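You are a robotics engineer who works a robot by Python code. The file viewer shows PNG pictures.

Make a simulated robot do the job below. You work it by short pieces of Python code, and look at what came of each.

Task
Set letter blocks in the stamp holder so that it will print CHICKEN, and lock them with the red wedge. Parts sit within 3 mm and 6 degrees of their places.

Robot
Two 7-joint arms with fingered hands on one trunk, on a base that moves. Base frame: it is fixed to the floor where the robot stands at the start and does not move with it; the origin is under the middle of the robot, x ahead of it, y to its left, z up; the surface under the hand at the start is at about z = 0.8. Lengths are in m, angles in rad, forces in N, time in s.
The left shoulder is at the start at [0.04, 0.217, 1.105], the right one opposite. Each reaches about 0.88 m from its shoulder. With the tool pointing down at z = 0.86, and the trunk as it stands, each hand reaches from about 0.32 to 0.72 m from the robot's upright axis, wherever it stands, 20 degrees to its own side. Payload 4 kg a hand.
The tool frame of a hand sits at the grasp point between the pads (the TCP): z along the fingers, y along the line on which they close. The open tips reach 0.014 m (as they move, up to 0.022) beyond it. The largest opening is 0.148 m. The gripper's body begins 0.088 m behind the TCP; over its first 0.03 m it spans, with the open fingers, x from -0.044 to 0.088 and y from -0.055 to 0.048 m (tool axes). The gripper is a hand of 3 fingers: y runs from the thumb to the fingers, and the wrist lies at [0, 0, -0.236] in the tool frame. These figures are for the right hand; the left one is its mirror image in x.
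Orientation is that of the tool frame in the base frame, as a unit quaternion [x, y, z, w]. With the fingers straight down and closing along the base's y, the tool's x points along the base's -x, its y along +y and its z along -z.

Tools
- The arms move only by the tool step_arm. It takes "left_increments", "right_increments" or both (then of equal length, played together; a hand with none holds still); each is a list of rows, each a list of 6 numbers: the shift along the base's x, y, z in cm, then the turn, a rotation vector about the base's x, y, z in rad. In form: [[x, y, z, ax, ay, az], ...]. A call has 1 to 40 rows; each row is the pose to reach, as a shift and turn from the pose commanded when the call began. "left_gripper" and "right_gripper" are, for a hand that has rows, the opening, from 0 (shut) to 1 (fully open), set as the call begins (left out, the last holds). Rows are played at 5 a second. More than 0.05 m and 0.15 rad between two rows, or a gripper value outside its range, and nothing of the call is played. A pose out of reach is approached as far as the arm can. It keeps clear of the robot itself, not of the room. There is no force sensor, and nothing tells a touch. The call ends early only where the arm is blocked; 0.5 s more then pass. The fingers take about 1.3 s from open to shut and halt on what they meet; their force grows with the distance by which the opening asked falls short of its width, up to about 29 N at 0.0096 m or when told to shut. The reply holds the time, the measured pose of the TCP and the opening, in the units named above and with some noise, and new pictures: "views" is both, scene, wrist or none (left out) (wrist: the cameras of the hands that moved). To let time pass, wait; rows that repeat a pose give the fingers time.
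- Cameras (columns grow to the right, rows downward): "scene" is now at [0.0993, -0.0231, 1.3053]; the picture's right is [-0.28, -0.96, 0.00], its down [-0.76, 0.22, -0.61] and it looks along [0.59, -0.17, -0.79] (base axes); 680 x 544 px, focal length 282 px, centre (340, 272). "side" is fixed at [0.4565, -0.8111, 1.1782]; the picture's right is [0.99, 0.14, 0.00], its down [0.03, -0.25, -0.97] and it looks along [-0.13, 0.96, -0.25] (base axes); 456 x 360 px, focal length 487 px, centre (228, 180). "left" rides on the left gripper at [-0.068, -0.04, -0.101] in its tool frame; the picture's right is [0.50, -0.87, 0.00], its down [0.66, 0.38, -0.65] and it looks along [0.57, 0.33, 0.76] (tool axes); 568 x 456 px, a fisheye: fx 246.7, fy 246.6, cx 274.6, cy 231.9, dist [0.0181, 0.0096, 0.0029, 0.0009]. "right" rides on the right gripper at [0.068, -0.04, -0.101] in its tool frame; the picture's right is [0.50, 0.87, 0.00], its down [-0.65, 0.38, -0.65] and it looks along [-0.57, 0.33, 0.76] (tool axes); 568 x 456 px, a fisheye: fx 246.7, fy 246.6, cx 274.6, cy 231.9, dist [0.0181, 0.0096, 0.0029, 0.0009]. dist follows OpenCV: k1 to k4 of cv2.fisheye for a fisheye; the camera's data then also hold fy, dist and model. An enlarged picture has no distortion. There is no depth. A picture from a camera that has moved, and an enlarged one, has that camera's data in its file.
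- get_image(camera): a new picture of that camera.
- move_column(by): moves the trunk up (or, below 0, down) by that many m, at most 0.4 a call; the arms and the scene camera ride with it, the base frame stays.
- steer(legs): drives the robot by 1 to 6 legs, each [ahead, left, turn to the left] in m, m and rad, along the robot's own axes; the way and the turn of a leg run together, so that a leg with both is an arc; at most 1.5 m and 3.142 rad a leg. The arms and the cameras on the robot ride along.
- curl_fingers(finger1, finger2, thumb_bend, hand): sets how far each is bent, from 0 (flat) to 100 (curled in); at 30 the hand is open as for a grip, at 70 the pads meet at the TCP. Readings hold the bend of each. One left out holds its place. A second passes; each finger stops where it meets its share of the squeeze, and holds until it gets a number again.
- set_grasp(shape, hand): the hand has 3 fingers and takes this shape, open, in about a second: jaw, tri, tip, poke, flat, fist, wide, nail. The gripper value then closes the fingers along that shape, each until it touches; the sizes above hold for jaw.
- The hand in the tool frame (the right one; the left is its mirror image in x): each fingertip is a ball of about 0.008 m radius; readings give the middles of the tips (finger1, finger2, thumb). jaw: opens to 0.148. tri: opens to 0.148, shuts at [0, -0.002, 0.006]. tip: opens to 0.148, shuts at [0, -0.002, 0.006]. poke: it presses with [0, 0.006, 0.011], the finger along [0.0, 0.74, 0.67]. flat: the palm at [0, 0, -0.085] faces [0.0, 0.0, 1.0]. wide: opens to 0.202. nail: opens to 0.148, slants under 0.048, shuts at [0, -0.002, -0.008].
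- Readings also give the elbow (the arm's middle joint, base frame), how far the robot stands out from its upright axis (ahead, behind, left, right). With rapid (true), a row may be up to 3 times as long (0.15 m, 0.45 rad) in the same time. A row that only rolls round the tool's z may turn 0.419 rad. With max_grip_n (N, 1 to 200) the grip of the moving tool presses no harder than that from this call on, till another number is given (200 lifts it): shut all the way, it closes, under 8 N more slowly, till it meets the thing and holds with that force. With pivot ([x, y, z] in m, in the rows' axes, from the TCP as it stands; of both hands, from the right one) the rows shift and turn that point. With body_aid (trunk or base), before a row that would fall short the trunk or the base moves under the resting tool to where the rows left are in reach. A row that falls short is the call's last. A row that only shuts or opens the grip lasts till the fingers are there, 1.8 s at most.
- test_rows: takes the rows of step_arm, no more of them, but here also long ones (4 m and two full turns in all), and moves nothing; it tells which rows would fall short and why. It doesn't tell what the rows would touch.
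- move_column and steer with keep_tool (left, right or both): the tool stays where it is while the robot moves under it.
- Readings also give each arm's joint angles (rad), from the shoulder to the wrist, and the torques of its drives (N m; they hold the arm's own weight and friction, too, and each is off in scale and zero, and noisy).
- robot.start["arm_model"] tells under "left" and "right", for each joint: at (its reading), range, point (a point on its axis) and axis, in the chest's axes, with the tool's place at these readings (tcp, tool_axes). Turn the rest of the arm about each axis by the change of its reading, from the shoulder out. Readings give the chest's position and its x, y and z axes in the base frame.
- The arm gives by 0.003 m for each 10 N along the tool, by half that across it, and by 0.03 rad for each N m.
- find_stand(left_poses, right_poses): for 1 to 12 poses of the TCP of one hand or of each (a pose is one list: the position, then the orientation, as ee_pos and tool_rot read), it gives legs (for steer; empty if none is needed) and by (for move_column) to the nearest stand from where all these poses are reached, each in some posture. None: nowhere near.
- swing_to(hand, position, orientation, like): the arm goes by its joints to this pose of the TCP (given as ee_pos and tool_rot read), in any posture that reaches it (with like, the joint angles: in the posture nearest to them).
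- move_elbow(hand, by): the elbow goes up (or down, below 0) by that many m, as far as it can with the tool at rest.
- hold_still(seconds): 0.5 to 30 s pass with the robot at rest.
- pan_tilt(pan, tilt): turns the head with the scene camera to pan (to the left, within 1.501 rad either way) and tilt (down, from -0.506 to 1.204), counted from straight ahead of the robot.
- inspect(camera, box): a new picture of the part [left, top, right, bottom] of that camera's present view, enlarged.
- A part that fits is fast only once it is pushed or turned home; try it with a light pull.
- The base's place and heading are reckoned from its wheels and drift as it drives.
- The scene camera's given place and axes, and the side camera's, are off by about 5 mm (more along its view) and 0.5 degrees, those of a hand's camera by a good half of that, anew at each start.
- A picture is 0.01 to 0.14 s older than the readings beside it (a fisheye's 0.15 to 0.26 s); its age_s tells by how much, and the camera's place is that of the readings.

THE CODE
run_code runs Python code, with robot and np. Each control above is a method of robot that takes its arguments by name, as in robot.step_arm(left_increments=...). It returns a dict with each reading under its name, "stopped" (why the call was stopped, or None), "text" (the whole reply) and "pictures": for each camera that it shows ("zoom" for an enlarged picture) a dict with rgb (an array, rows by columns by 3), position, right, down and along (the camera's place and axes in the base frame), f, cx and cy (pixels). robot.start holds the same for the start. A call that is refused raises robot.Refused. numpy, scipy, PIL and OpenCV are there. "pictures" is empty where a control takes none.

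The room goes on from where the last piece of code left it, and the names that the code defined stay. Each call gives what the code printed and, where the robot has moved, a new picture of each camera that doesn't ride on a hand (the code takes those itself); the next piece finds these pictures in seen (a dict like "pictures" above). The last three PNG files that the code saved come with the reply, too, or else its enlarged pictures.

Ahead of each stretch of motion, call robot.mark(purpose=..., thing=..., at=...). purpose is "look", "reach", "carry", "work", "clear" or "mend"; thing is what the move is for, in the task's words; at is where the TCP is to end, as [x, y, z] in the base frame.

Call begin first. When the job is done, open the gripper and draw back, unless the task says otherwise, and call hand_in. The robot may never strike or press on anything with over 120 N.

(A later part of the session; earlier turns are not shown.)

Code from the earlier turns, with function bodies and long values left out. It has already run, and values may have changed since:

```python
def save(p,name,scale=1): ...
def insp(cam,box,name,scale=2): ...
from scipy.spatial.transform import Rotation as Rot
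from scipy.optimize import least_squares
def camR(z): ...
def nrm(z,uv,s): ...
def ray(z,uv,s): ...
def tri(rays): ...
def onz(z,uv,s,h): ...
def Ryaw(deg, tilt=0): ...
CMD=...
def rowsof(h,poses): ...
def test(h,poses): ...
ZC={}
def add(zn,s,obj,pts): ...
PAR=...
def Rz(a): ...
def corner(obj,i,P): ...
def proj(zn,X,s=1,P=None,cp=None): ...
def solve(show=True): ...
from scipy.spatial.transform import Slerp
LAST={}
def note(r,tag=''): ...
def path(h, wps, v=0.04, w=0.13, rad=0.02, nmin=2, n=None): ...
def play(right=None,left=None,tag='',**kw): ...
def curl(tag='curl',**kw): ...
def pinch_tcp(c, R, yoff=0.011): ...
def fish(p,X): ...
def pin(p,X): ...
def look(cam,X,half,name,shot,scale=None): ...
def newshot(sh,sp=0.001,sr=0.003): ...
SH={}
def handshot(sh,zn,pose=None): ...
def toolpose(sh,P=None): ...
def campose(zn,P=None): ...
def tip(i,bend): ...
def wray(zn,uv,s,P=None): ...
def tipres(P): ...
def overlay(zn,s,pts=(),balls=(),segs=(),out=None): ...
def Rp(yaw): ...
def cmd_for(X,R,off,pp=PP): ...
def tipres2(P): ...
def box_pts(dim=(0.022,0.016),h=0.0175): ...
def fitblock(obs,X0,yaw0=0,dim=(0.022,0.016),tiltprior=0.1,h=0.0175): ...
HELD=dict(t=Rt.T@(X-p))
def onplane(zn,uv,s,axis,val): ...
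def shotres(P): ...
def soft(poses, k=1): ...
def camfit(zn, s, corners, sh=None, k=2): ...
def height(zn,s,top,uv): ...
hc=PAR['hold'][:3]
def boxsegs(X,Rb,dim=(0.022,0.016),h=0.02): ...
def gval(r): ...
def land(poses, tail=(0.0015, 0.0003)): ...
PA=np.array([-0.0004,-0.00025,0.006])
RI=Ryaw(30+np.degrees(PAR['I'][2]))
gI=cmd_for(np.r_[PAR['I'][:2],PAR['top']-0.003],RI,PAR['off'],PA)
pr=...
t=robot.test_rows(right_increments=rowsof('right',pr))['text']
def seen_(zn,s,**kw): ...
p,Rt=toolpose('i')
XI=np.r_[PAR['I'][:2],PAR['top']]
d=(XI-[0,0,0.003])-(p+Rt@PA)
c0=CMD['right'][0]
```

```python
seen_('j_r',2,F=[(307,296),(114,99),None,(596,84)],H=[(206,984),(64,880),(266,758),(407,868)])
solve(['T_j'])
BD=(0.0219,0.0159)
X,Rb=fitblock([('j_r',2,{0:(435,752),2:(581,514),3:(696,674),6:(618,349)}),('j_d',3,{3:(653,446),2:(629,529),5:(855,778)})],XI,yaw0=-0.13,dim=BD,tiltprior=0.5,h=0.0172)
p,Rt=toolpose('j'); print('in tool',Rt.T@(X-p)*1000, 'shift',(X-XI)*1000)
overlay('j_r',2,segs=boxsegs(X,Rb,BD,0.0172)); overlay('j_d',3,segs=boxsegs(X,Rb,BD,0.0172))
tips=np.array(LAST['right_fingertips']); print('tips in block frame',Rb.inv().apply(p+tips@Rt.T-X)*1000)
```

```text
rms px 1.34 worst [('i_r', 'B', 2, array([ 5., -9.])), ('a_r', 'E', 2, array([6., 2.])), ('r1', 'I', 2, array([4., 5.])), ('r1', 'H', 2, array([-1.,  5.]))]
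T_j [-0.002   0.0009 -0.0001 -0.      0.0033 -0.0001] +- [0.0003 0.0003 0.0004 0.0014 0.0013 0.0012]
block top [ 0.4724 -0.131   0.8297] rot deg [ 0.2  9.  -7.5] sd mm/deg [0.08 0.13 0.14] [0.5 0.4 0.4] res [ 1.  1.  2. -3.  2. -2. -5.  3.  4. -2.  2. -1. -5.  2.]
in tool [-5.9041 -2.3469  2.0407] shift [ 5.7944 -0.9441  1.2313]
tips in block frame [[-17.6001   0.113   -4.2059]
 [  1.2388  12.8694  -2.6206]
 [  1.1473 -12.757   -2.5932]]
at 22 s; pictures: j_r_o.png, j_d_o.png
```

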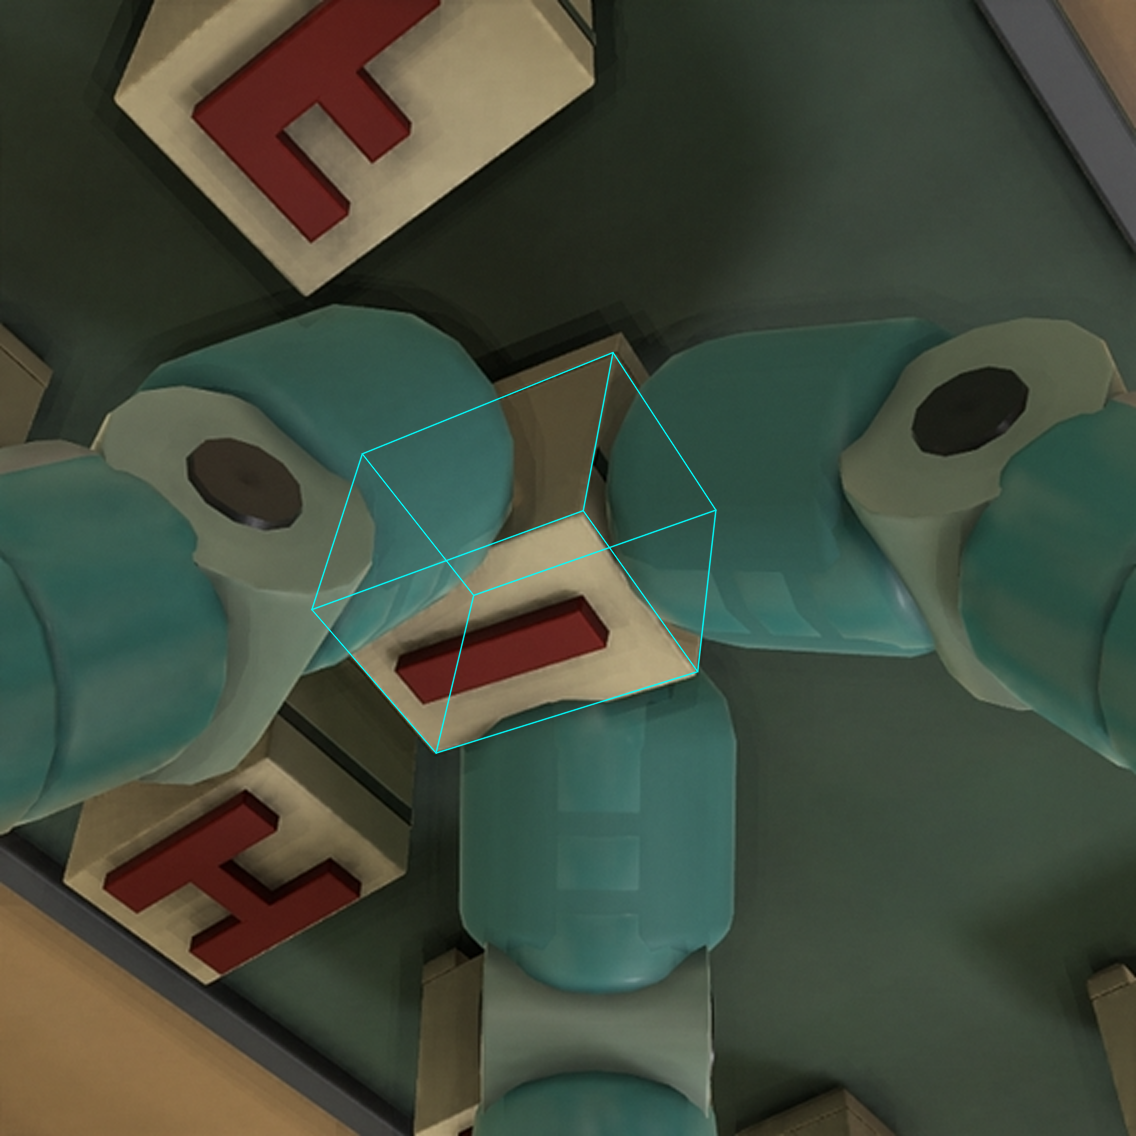

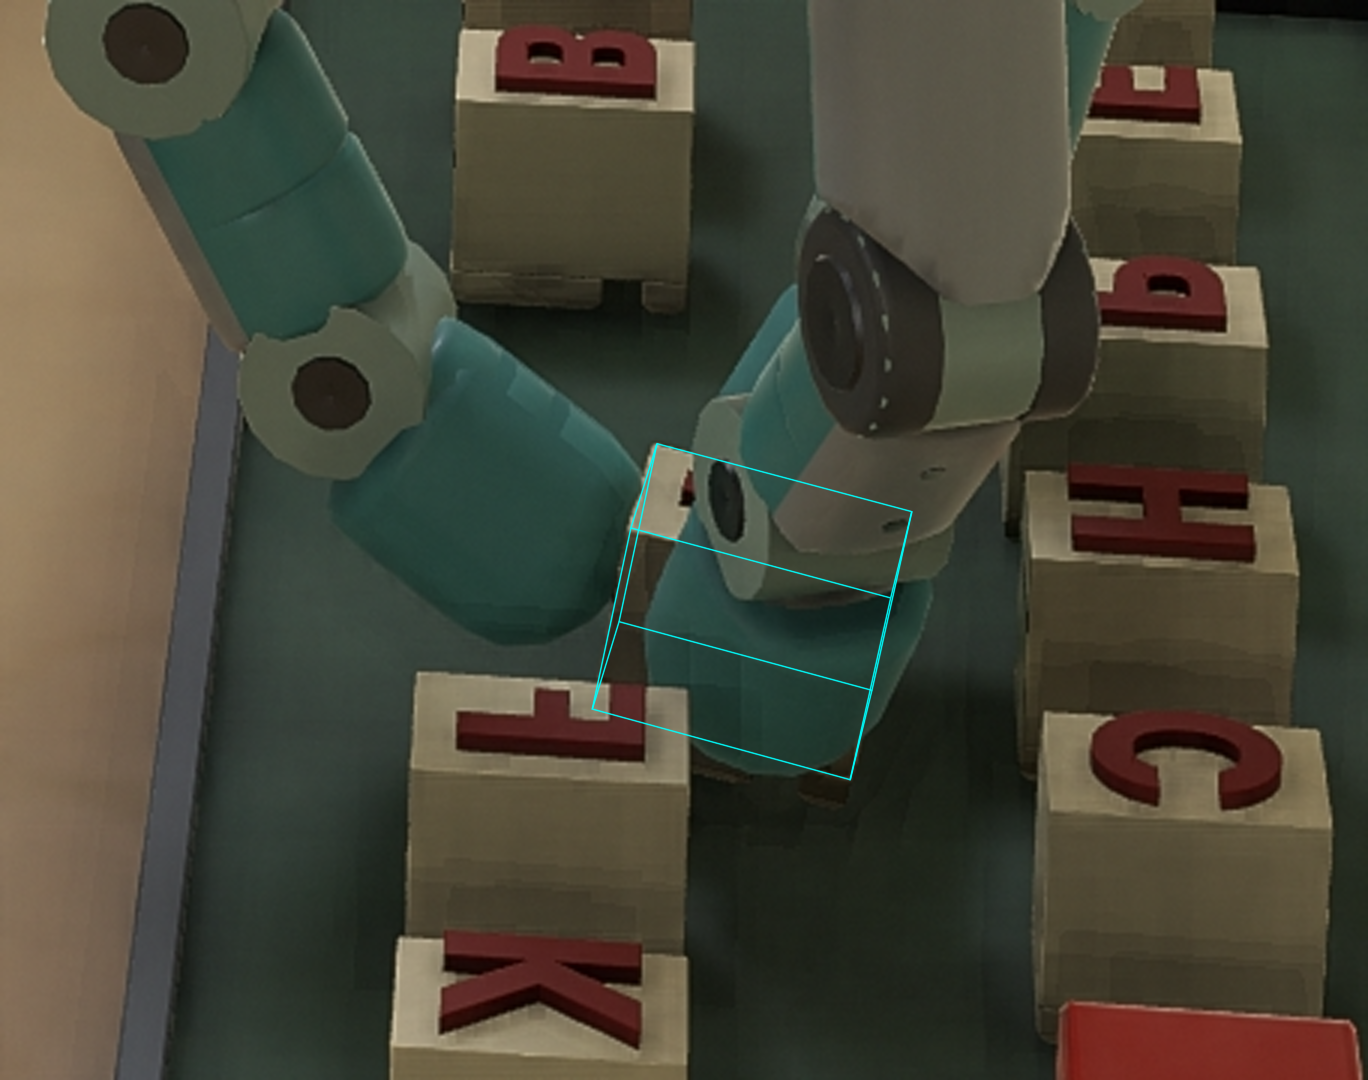

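```python
def hold_from(sh,X,Rb):
    p,Rt=toolpose(sh); HELD['t']=Rt.T@(X-p); HELD['R']=Rot.from_matrix(Rt).inv()*Rb
def cmd_block(X,yaw=0,off=None):
    off=PAR['off'] if off is None else off
    Rtrue=Rot.from_rotvec([0,0,yaw])*HELD['R'].inv()
    return np.array(X)-Rtrue.apply(HELD['t'])-off[:3], Rot.from_rotvec(-off[3:])*Rtrue
hold_from('j',X,Rb); hc=PAR['hold'][:3].copy(); OFFH=PAR['T_e'].copy()
want=hc+[0,-0.003,0.020+0.005]
g,Rh=cmd_block(want,0,OFFH); print(g,np.degrees((Rh*Ryaw(0).inv()).as_rotvec()))
c0,R0_=CMD['right']; Rm=Slerp([0,1],Rot.concatenate([R0_,Rh]))(0.6)
pr=land(path('right',[(c0+[0,0,0.035],R0_),([0.39,-0.118,0.918],Rm),(g+[0.003,0,0.016],Rh),(g,Rh)],v=0.025,rad=0.02))
t=robot.test_rows(right_increments=rowsof('right',pr+[(g-[0,0,0.014],Rh)]))['text']; print(len(pr),t)
if 'every row' in t:
    robot.mark(purpose='carry',thing='letter block I',at=list(map(float,g-[0,0,0.012])))
    play(right=pr,tag='hoverI')
    look('right',want-[0,0,0.012],100,'k_r','k'); look('side',want-[0,0,0.014],30,'k_d','k'); look('scene',want-[0,0.012,0.012],28,'k_s','ck');
```

```text
[ 0.3247 -0.1078  0.8958] [-1.998  -8.6319 29.8677]
13 every row is in reach
right fingertips at the last pose, as now bent (base frame): [[0.312, -0.106, 0.877], [0.331, -0.092, 0.878], [0.331, -0.118, 0.878]]
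hoverI t 24.4 stop None pos [ 0.3231 -0.1067  0.8962] err mm [-1.6  1.1  0.4] rot err deg [0.09 0.19 0.08]
   bend [68.0, 65.0, 66.0] tips [[0.0109, 0.0067, 0.0036], [-0.0143, 0.0091, 0.0043], [-0.0007, -0.0153, 0.0044]] w 0.0177 chest [0.0046, 0.001, 1.1053]
k_r campos [ 0.2686 -0.1753  0.9903] f 608.3 age 0.228
k_d campos [ 0.4565 -0.8111  1.1782] f 2921.8 age 0.101
k_s campos [ 0.0995 -0.0213  1.3051] f 2743.4 age 0.048
at 24 s; pictures: scene, side, k_r.png, k_d.png, k_s.png
```

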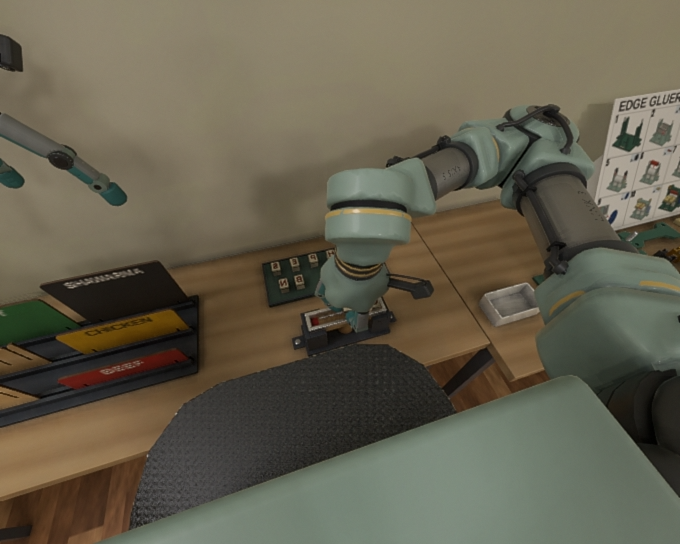

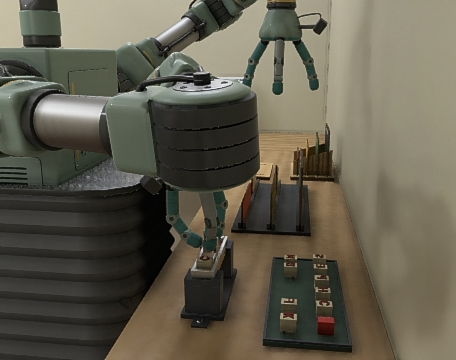

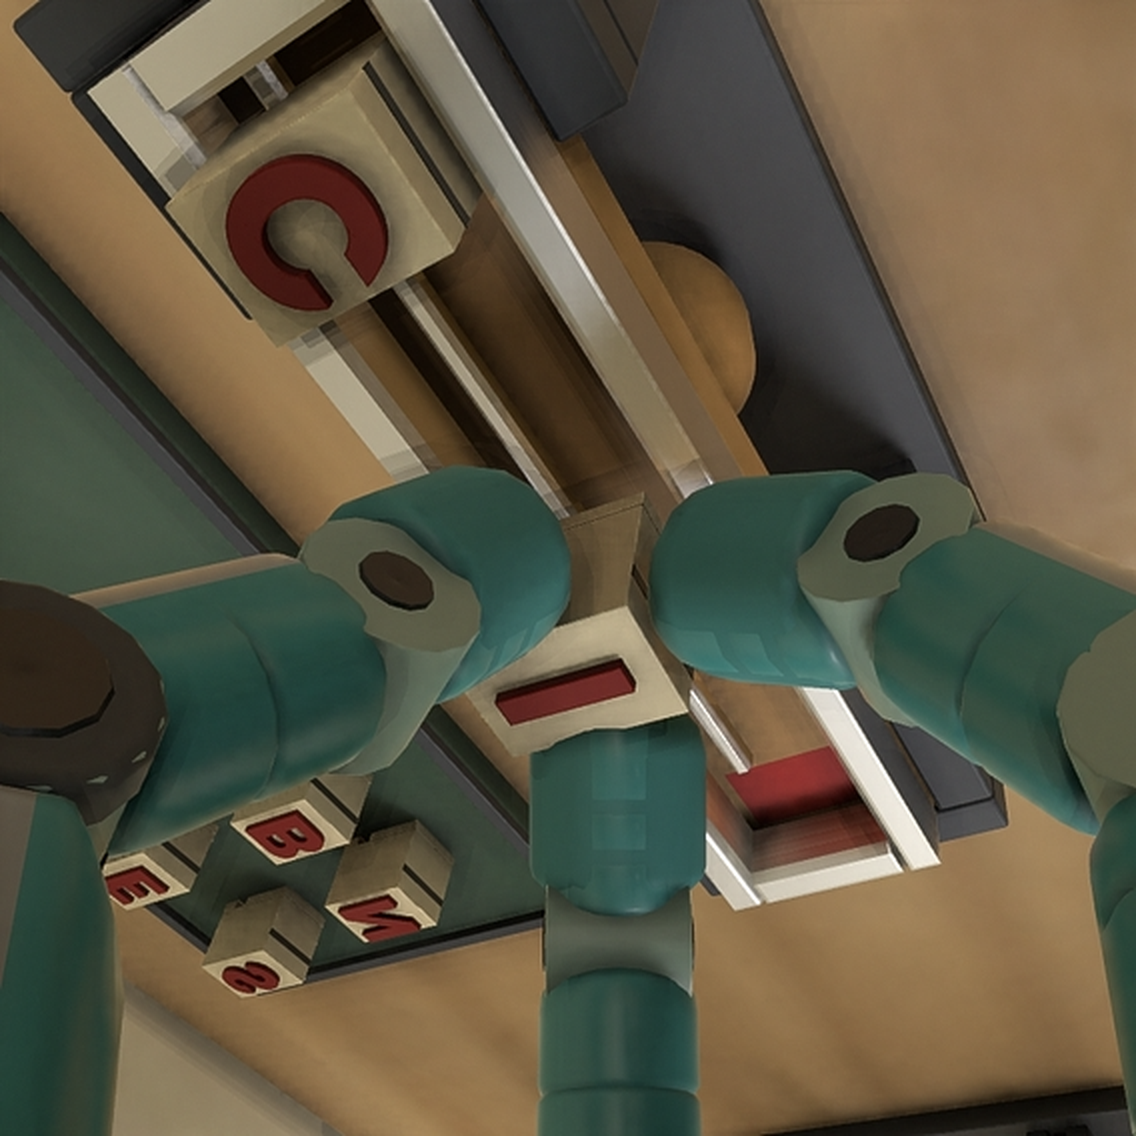

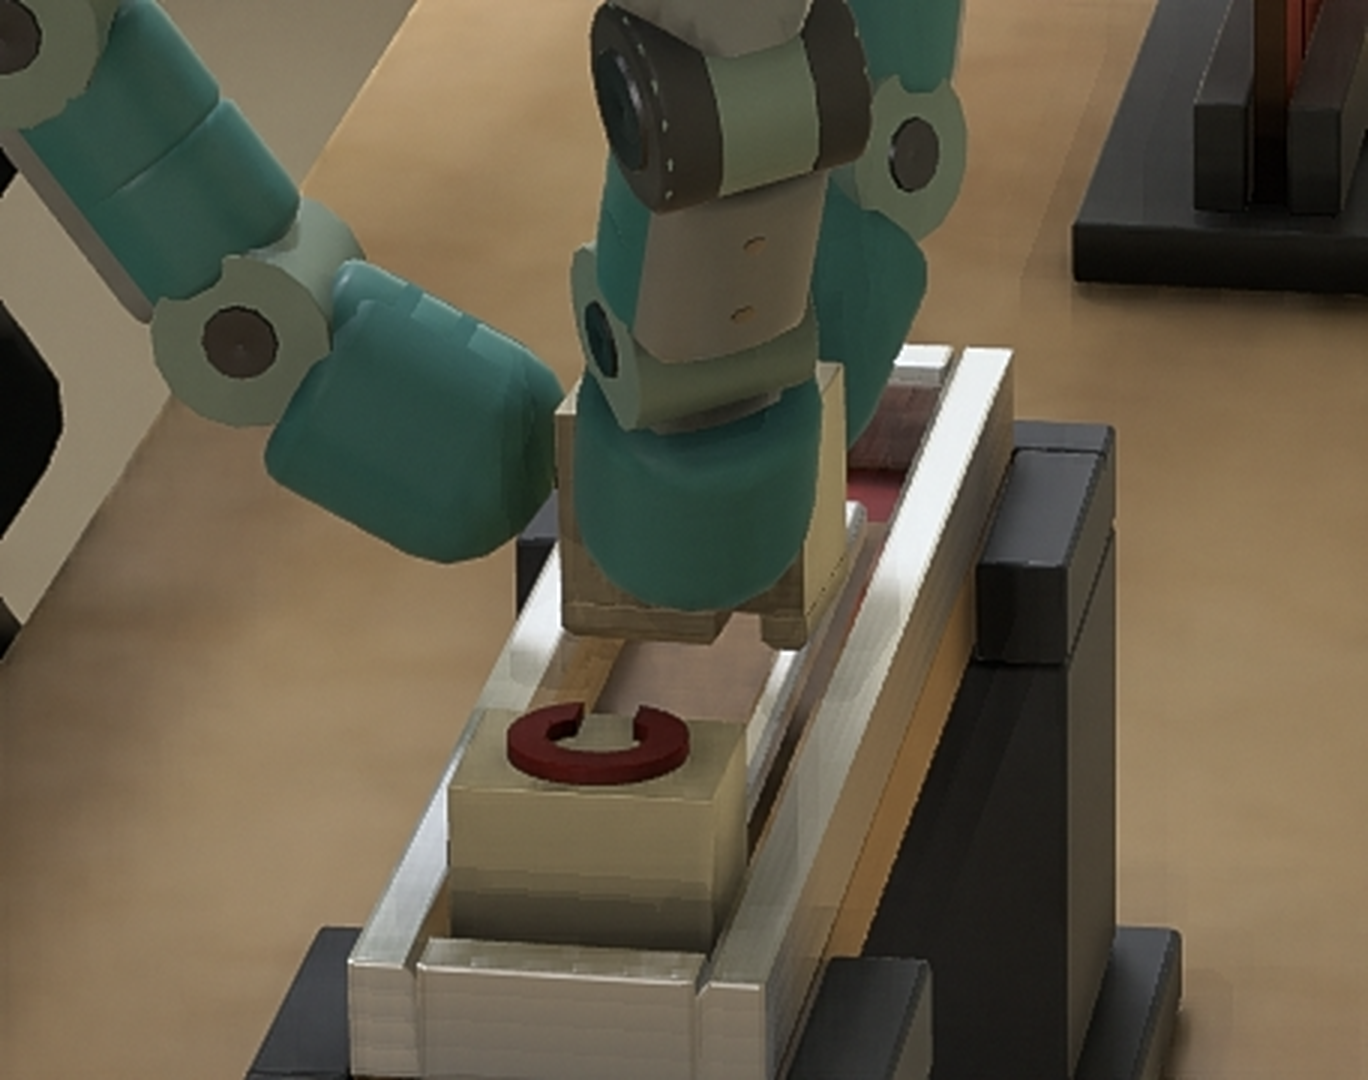

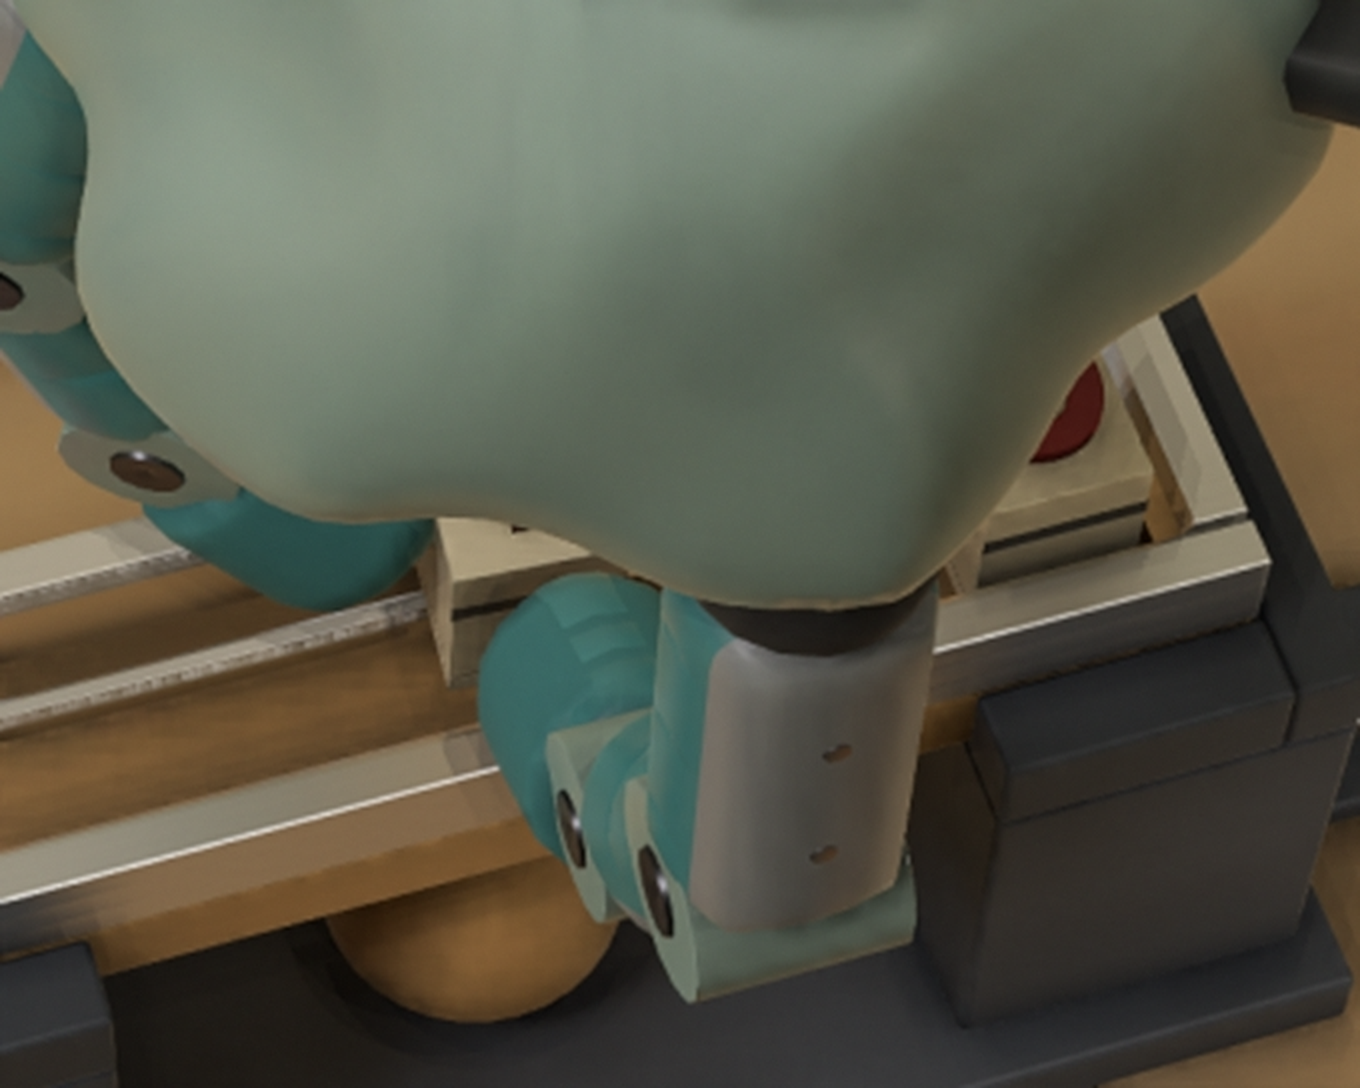

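```python
def localfit(sh,hobs,bobs,X0,yaw0=0,dim=None,h=0.0172,extra=(),tilt=0.2,k=2,B=None):
    # joint fit of hand shot, small shift of the holder and one block
    dim=dim or BD; B=box_pts(dim,h) if B is None else B
    zr=[zn for zn in ZC if ZC[zn]==('right',sh)]
    if sh not in SH: handshot(sh,zr[0])
    t0=np.mean(SH[sh]['meas'],0); zs={o[0] for o in list(hobs)+list(bobs)+list(extra)}
    def f(x):
        P=dict(PAR); P['T_'+sh]=x[:6]; P['hold']=PAR['hold']+np.r_[x[6:8],0,x[8]]; cps={zn:campose(zn,P) for zn in zs}; o=[]
        for zn,s,pts in hobs:
            for i,uv in pts.items(): o+=list((proj(zn,corner('hold',i,P),s,cp=cps[zn])-uv)/2)
        for zn,s,obj,pts in extra:
            for i,uv in pts.items(): o+=list((proj(zn,corner(obj,i,P),s,cp=cps[zn])-uv)/2)
        Rb=Rot.from_rotvec(x[12:]).as_matrix()@Rz(yaw0)
        for zn,s,pts in bobs:
            for i,uv in pts.items(): o+=list((proj(zn,x[9:12]+Rb@B[i],s,cp=cps[zn])-uv)/2)
        return np.r_[o,(x[:6]-t0)/np.array([.0006]*3+[.0015]*3)/k,x[6:9]/[.0004,.0004,.004],x[12:14]/tilt]
    r=least_squares(f,np.r_[t0,0,0,0,X0,0,0,0],x_scale=0.001,loss='soft_l1',f_scale=2.); x=r.x
    PAR['T_'+sh]=x[:6].copy(); H=PAR['hold']+np.r_[x[6:8],0,x[8]]; X=x[9:12]; Rb=Rot.from_rotvec(x[12:])*Rot.from_rotvec([0,0,yaw0])
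    rel=Rz(-H[3])@(X-H[:3]); foot=Rz(-H[3])@(X+Rb.apply([0,0,-0.02])-H[:3])
    print('T',x[:6],'holder shift mm',(x[6:8]*1000).round(2),'yaw',np.degrees(H[3]).round(2),'res',(r.fun[:-11]*2).round(0))
    print('top rel',(rel*1000).round(2),'foot rel',(foot*1000).round(2),'rot deg',np.degrees(Rot.from_rotvec(x[12:]).as_rotvec()).round(1))
    p,Rt=toolpose(sh); print('in tool',(Rt.T@(X-p)*1000).round(2))
    return X,Rb,H,rel,foot
X,Rb,H,rel,foot=localfit('k',[('k_r',2,{0:(735,910),3:(942,865),1:(87,92)}),('k_d',3,{0:(1013,349),1:(765,985),2:(349,961)})],
  [('k_r',2,{0:(517,758),2:(627,607),3:(688,712),6:(642,503)}),('k_d',3,{0:(842,365),2:(556,413),6:(562,600),5:(806,617)})],want,
  extra=[('k_r',2,'S',{0:(244,997),1:(202,964),3:(304,982)}),('k_r',2,'N',{1:(325,905),3:(440,927)})])
overlay('k_d',3,segs=boxsegs(X,Rb,BD,0.0172))
_=fitblock([('k_r',2,{0:(277,349),1:(166,208),3:(457,251)}),('k_d',3,{0:(745,723),1:(711,801),2:(449,786),3:(484,709)})],hc+[0,-0.052,0.01],dim=BD,tiltprior=0.02); print((_[0]-H[:3])*1000)
```

```text
T [-0.0022  0.0012  0.0007  0.0004  0.0015 -0.0018] holder shift mm [-0.11  0.05] yaw -0.17 res [ 1.  2. -0.  1. -1.  1. -0.  1.  0.  2. -1.  1. -1. -0. -0.  1.  0. -0.  0.  1. -2. -3. -1. -1. -1. -1.  3. -1.  0.  0.  3. -1.  0. -0. -1. -1.  1. -1.]
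top rel [ 0.12 -2.49 23.69] foot rel [ 0.32 -2.74  3.69] rot deg [-0.7 -0.6 -3.9]
in tool [-6.37 -2.47  2.5 ]
block top [ 0.3293 -0.155   0.8823] rot deg [-0.4  0.1  0.1] sd mm/deg [0.07 0.11 0.1 ] [0.5 0.4 0.4] res [ 1.  2. -3.  2. -2.  2. -1.  1.  0.  1. -4.  1. -1.  1.]
[ -0.1755 -51.8972  10.9647]
at 24 s; pictures: k_d_o.png
```

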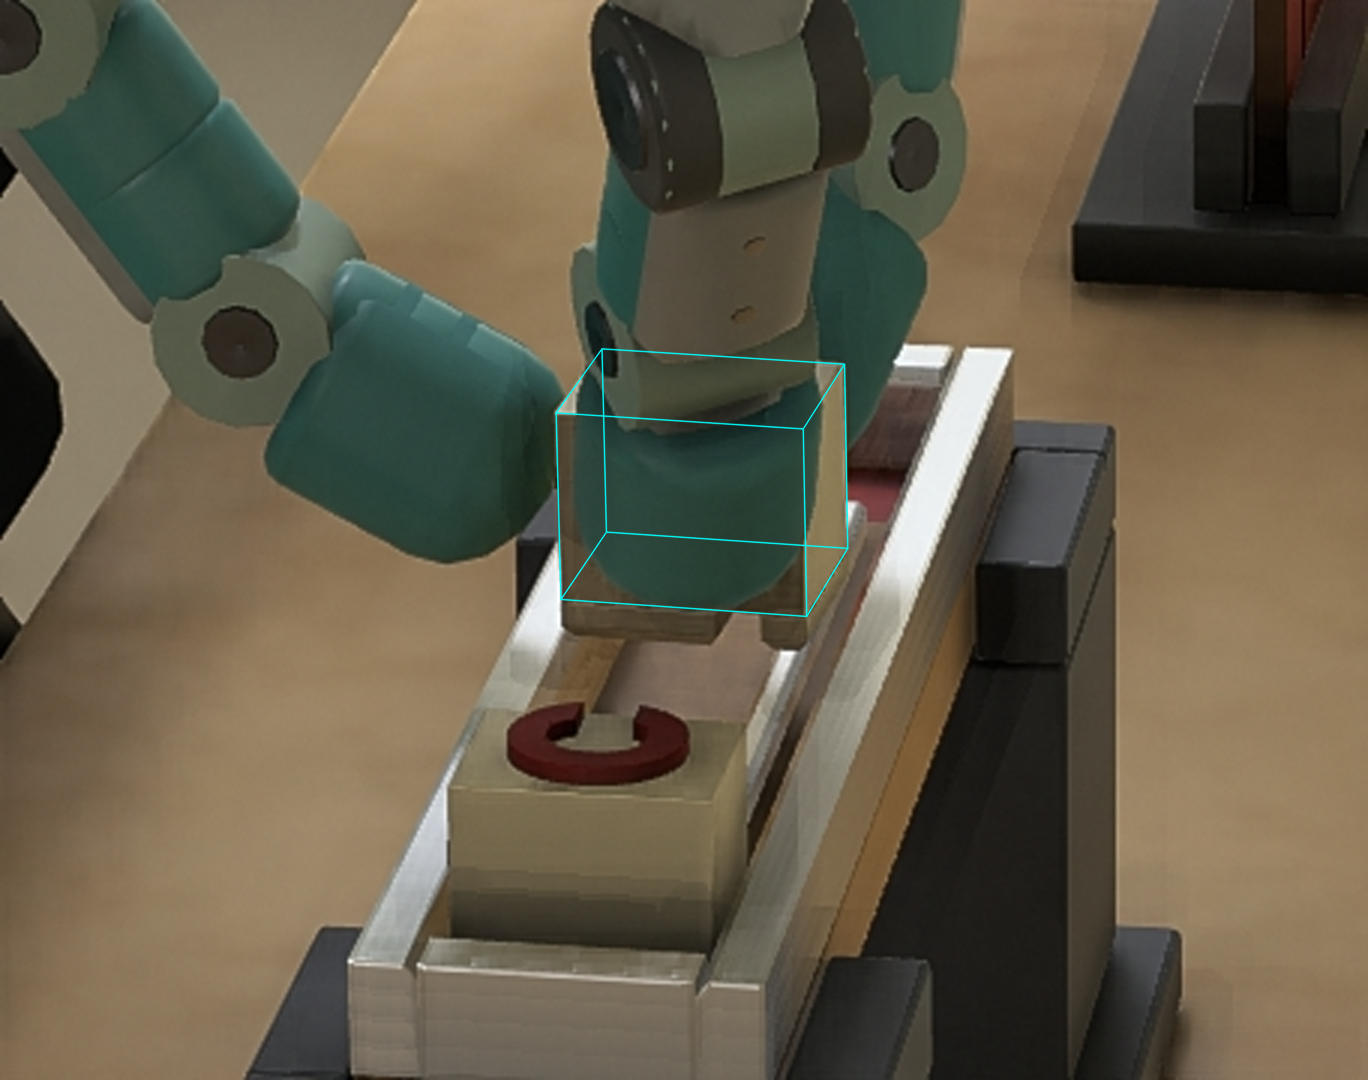

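```python
def insert_rows(X,Rb,H,dx,dy,dz,prof=((0.7,0.05),(1,0.22),(1,0.55),(1,0.88),(1,1.0)),yaw0=0,gain=(1,1,1)):
    c0,R0_=CMD['right']; dR=(Rot.from_rotvec([0,0,H[3]+yaw0])*Rb.inv()).as_rotvec()*np.array(gain); piv=X+Rb.apply([0,0,-0.02]); piv=piv-PAR['off'][:3]
    out=[]
    for a,b in prof:
        Q=Rot.from_rotvec(dR*a); out.append((piv+Q.apply(c0-piv)+[dx*a,dy*a,dz*b],Q*R0_))
    return out
play(right=insert_rows(X,Rb,H,-foot[0],0,0.0136-rel[2],gain=(0.5,0.5,1)),tag='inI')
look('right',want-[0,0,0.018],100,'l_r','l'); look('side',want-[0,0,0.02],30,'l_d','l');
```

```text
inI t 25.7 stop None pos [ 0.3235 -0.1061  0.8861] err mm [-1.1  2.2  0.3] rot err deg [-0.09 -0.01 -0.03]
   bend [69.0, 65.0, 66.0] tips [[0.0109, 0.0067, 0.0036], [-0.0135, 0.0088, 0.0051], [-0.0007, -0.0153, 0.0044]] w 0.0177 chest [0.0046, 0.001, 1.1053]
l_r campos [ 0.2735 -0.1808  0.9795] f 614.7 age 0.228
l_d campos [ 0.4565 -0.8111  1.1782] f 2921.8 age 0.068
at 26 s; pictures: scene, side, l_r.png, l_d.png
```

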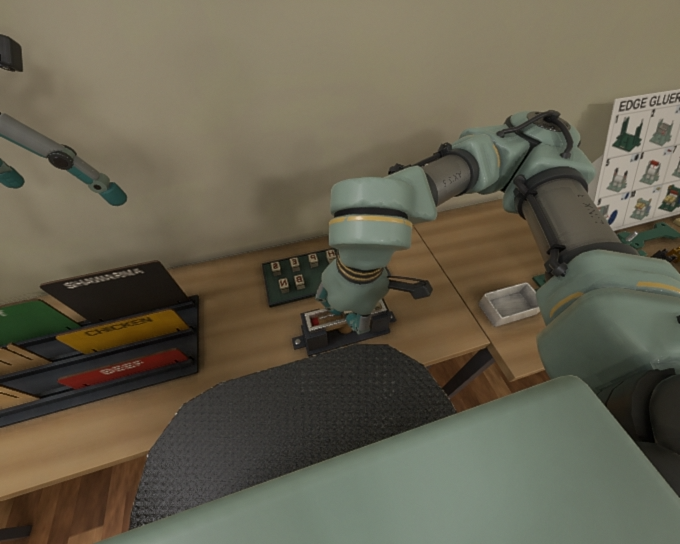

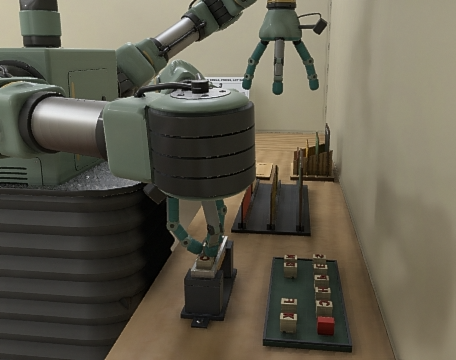

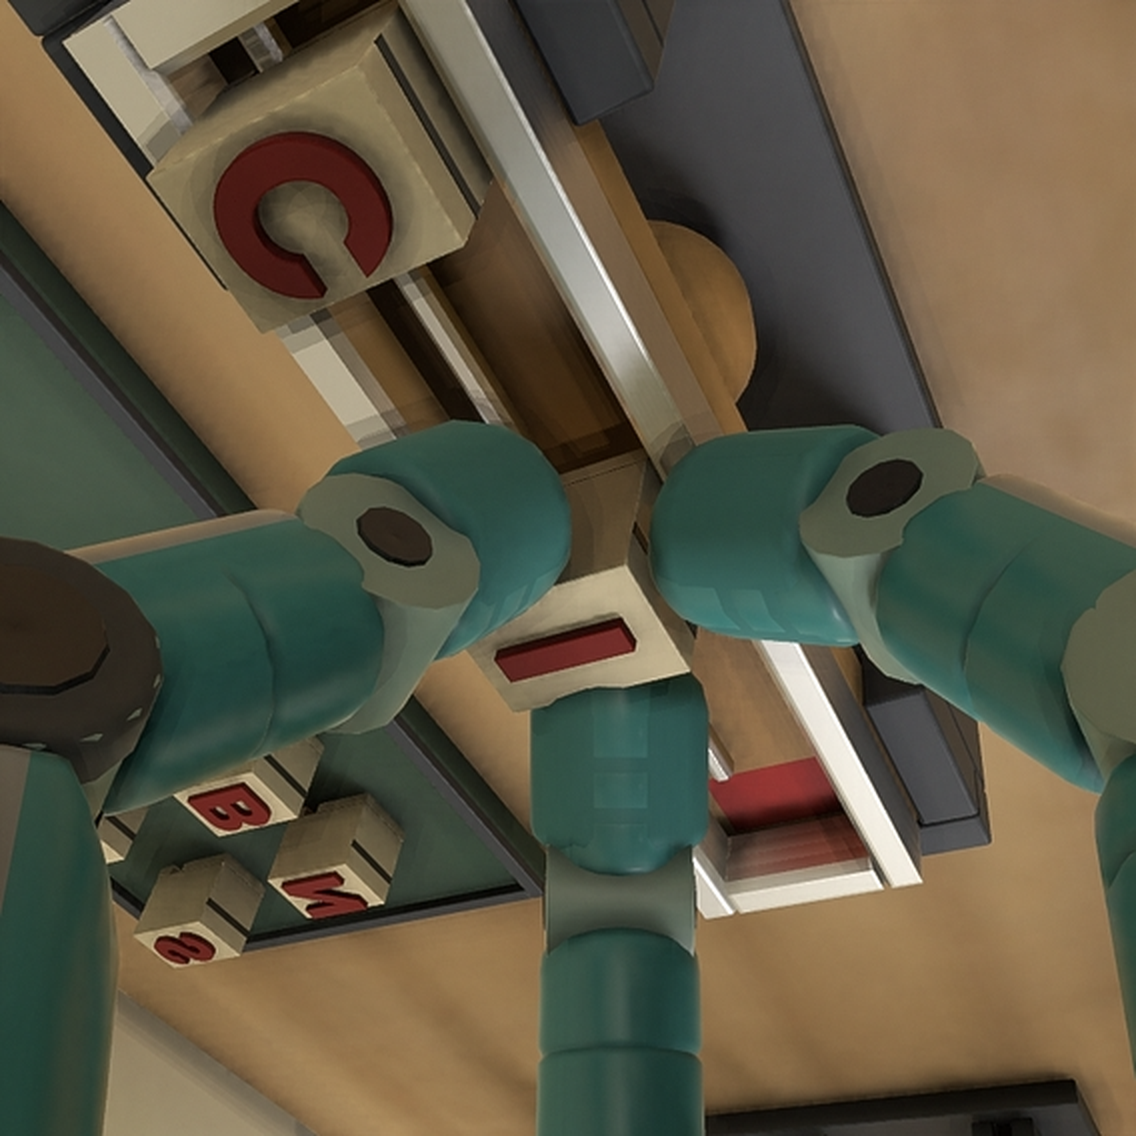

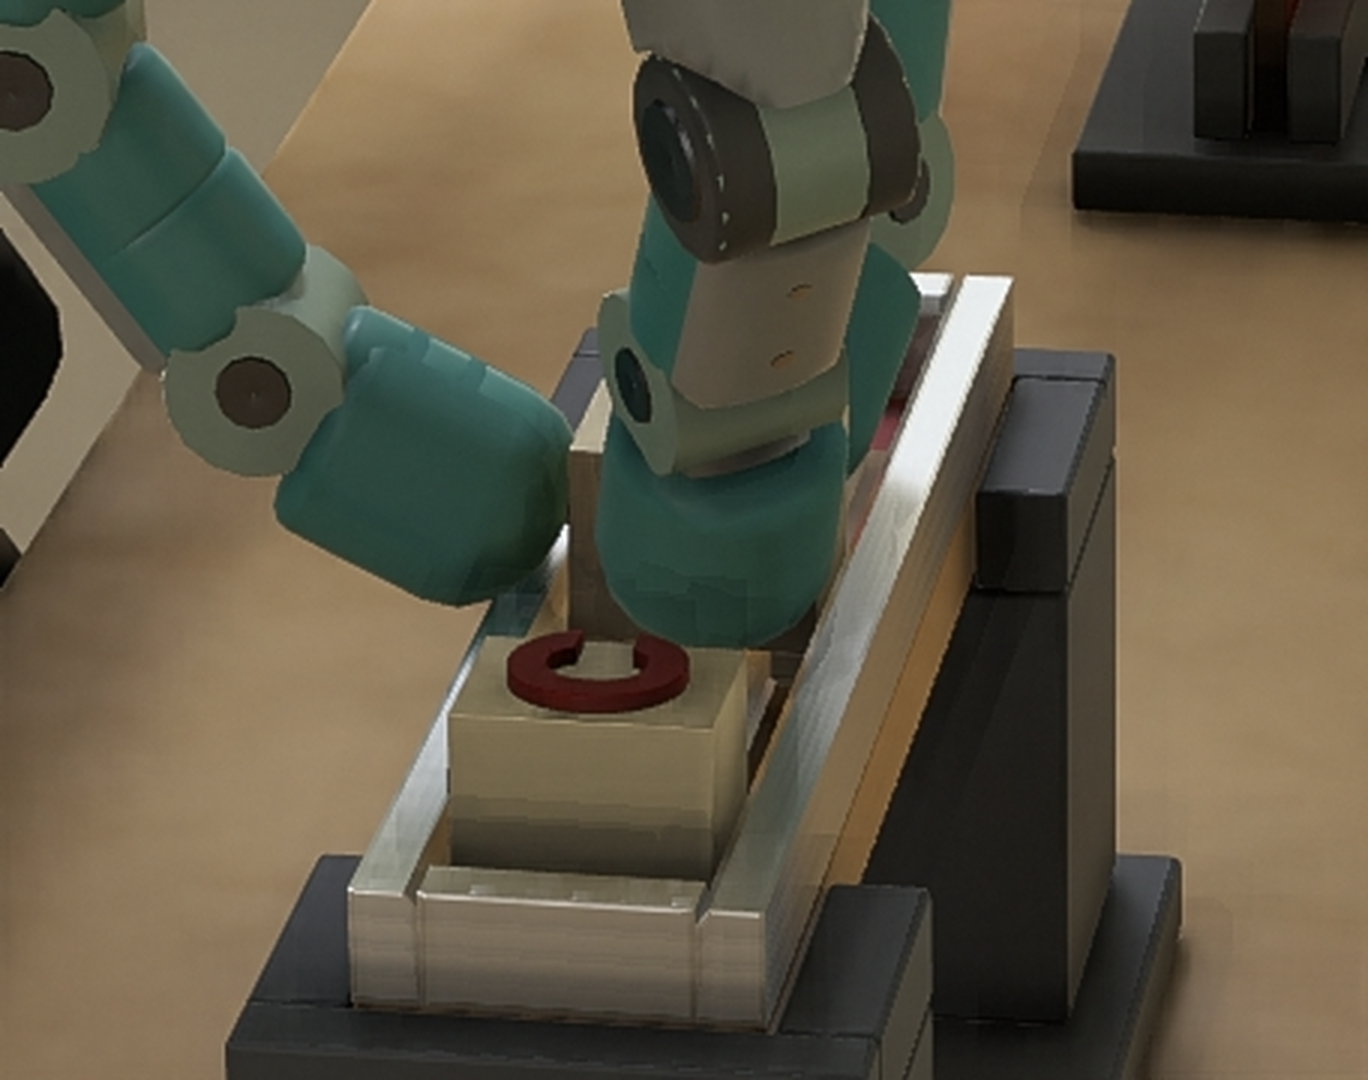

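```python
robot.mark(purpose='clear',thing='letter block I',at=list(map(float,CMD['right'][0]+[0,0,0.03])))
play(right=[tuple(CMD['right'])],tag='relI',right_gripper=gval(0.0215))
look('right',want-[0,0,0.018],100,'m_r','m'); look('side',want-[0,0,0.02],30,'m_d','m');
```

```text
relI t 27.1 stop None pos [ 0.3235 -0.106   0.8859] err mm [-1.1  2.3  0.1] rot err deg [ 0.02  0.02 -0.02]
   bend [63.0, 62.0, 62.0] tips [[0.0185, 0.01, 0.0046], [-0.0191, 0.0105, 0.0061], [-0.0001, -0.0207, 0.0064]] w 0.0274 chest [0.0047, 0.0009, 1.1053]
m_r campos [ 0.2735 -0.1807  0.9793] f 614.4 age 0.246
m_d campos [ 0.4565 -0.8111  1.1782] f 2921.8 age 0.052
at 27 s; pictures: scene, side, m_r.png, m_d.png
```

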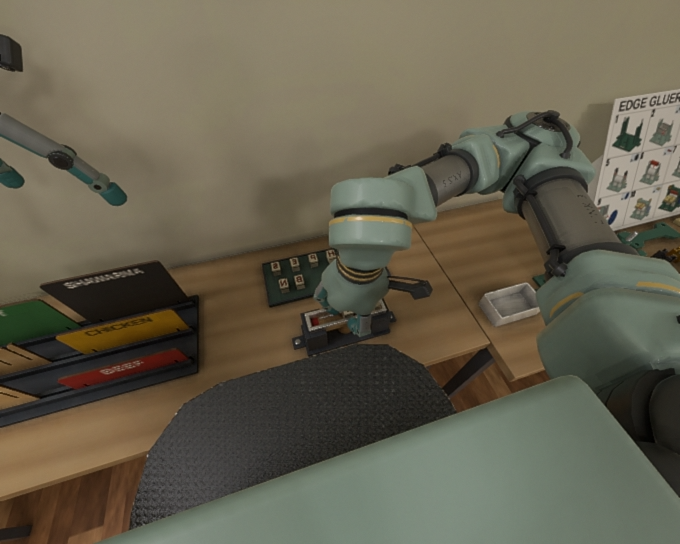

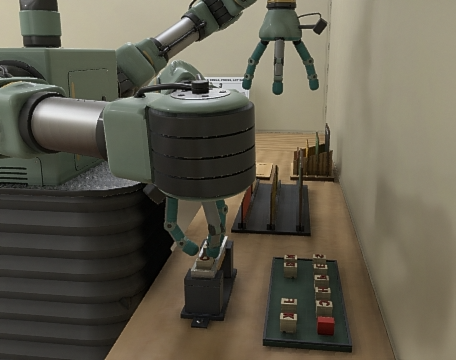

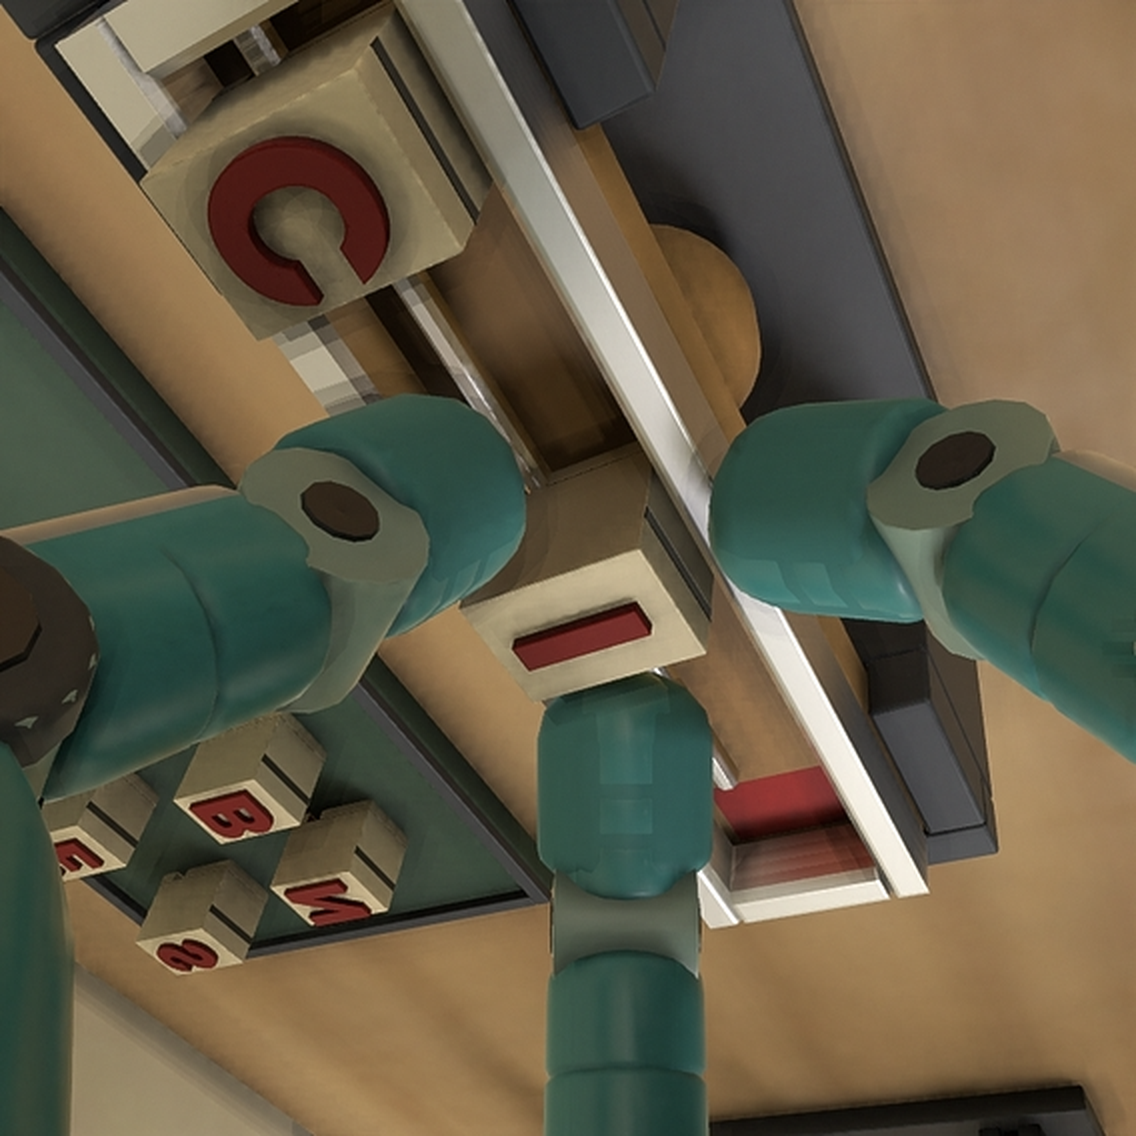

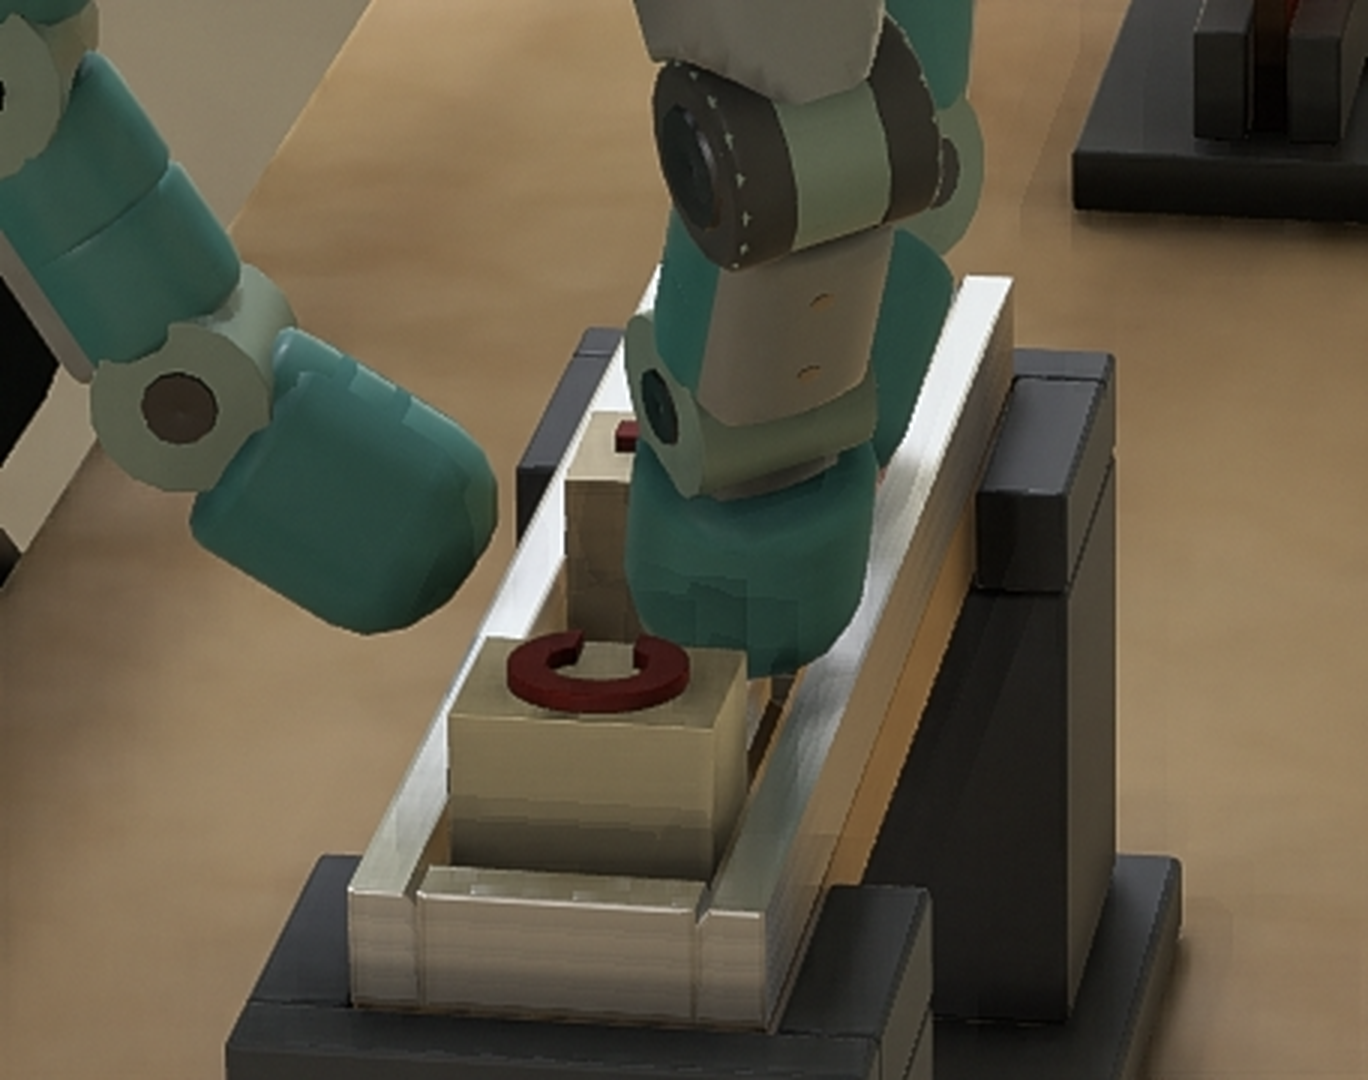

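```python
X,Rb,H,rel,foot=localfit('m',[('m_r',2,{0:(712,927),3:(928,893),1:(53,44)}),('m_d',3,{0:(1013,277),1:(765,913),2:(349,889)})],
  [('m_r',2,{0:(532,703),1:(460,604),2:(638,549),3:(706,653)}),('m_d',3,{3:(598,412),2:(565,479)})],want,tilt=0.02)
OFFT=np.r_[-0.0018,0.0013,0.0,0,0.0025,0]
def top(k): return np.r_[PAR[k][:2],PAR['top']]
PP=np.array([0,0.0108,0.006])
Rg=Rp(np.degrees(PAR['H'][2])); gH=cmd_for(top('H')-[0,0,0.003],Rg,OFFT,PP); print(gH)
c0,R0_=CMD['right']
pr=land(path('right',[(c0+[0,0,0.03],R0_),([0.42,-0.122,0.905],Slerp([0,1],Rot.concatenate([R0_,Rg]))(0.6)),(gH+[-0.004,0,0.04],Rg),(gH+[0,0,0.018],Rg)],v=0.03,rad=0.02))
t=robot.test_rows(right_increments=rowsof('right',pr+[(gH,Rg)]))['text']; print(len(pr),t)
if 'every row' in t:
    robot.mark(purpose='reach',thing='letter block H',at=list(map(float,gH)))
    play(right=pr,tag='overH',right_gripper=gval(0.0245))
    curl(finger1=61,finger2=61,thumb_bend=16)
    look('right',top('H'),100,'n_r','n'); look('side',top('H')+[0,0,0.008],30,'n_d','n'); look('scene',hc+[0,0,0.0],45,'n_s','cn');
```

```text
T [-0.0015  0.0023 -0.0003 -0.0023  0.0003 -0.0022] holder shift mm [-0.11  0.23] yaw -0.15 res [-2.  1.  1. -1.  1. -0. -1.  1.  1.  1. -0.  0.  0. -2. -2.  2.  2. -1. -0.  1. -1. -1.  1.  1.]
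top rel [ 0.07 -1.48 10.59] foot rel [-0.04 -1.57 -9.41] rot deg [-0.2  0.3  0.7]
in tool [-5.7  -1.88  4.43]
[ 0.5066 -0.1363  0.832 ]
13 every row is in reach
right fingertips at the last pose, as now bent (base frame): [[0.487, -0.125, 0.827], [0.524, -0.124, 0.826], [0.505, -0.156, 0.827]]
overH t 30.0 stop None pos [ 0.5047 -0.1355  0.8508] err mm [-1.9  0.8  0.8] rot err deg [ 0.14 -0.    0.06]
   bend [61.0, 61.0, 61.0] tips [[0.0209, 0.0118, 0.006], [-0.0206, 0.0114, 0.006], [0.0007, -0.024, 0.0058]] w 0.0325 chest [0.0052, 0.0009, 1.1053]
curl t 31.3 stop None pos [ 0.5048 -0.1354  0.8508] err mm [-1.8  0.9  0.8] rot err deg [ 0.14 -0.    0.06]
   bend [61.0, 61.0, 34.0] tips [[0.0209, 0.0118, 0.006], [-0.0206, 0.0114, 0.006], [0.0001, -0.0877, 0.0018]] w 0.0875 chest [0.0052, 0.0009, 1.1053]
n_r campos [ 0.4369 -0.1693  0.953 ] f 601.8 age 0.248
n_d campos [ 0.4565 -0.8111  1.1782] f 2921.8 age 0.054
n_s campos [ 0.1001 -0.0214  1.305 ] f 1707.0 age 0.035
at 31 s; pictures: scene, side, n_r.png, n_d.png, n_s.png
```

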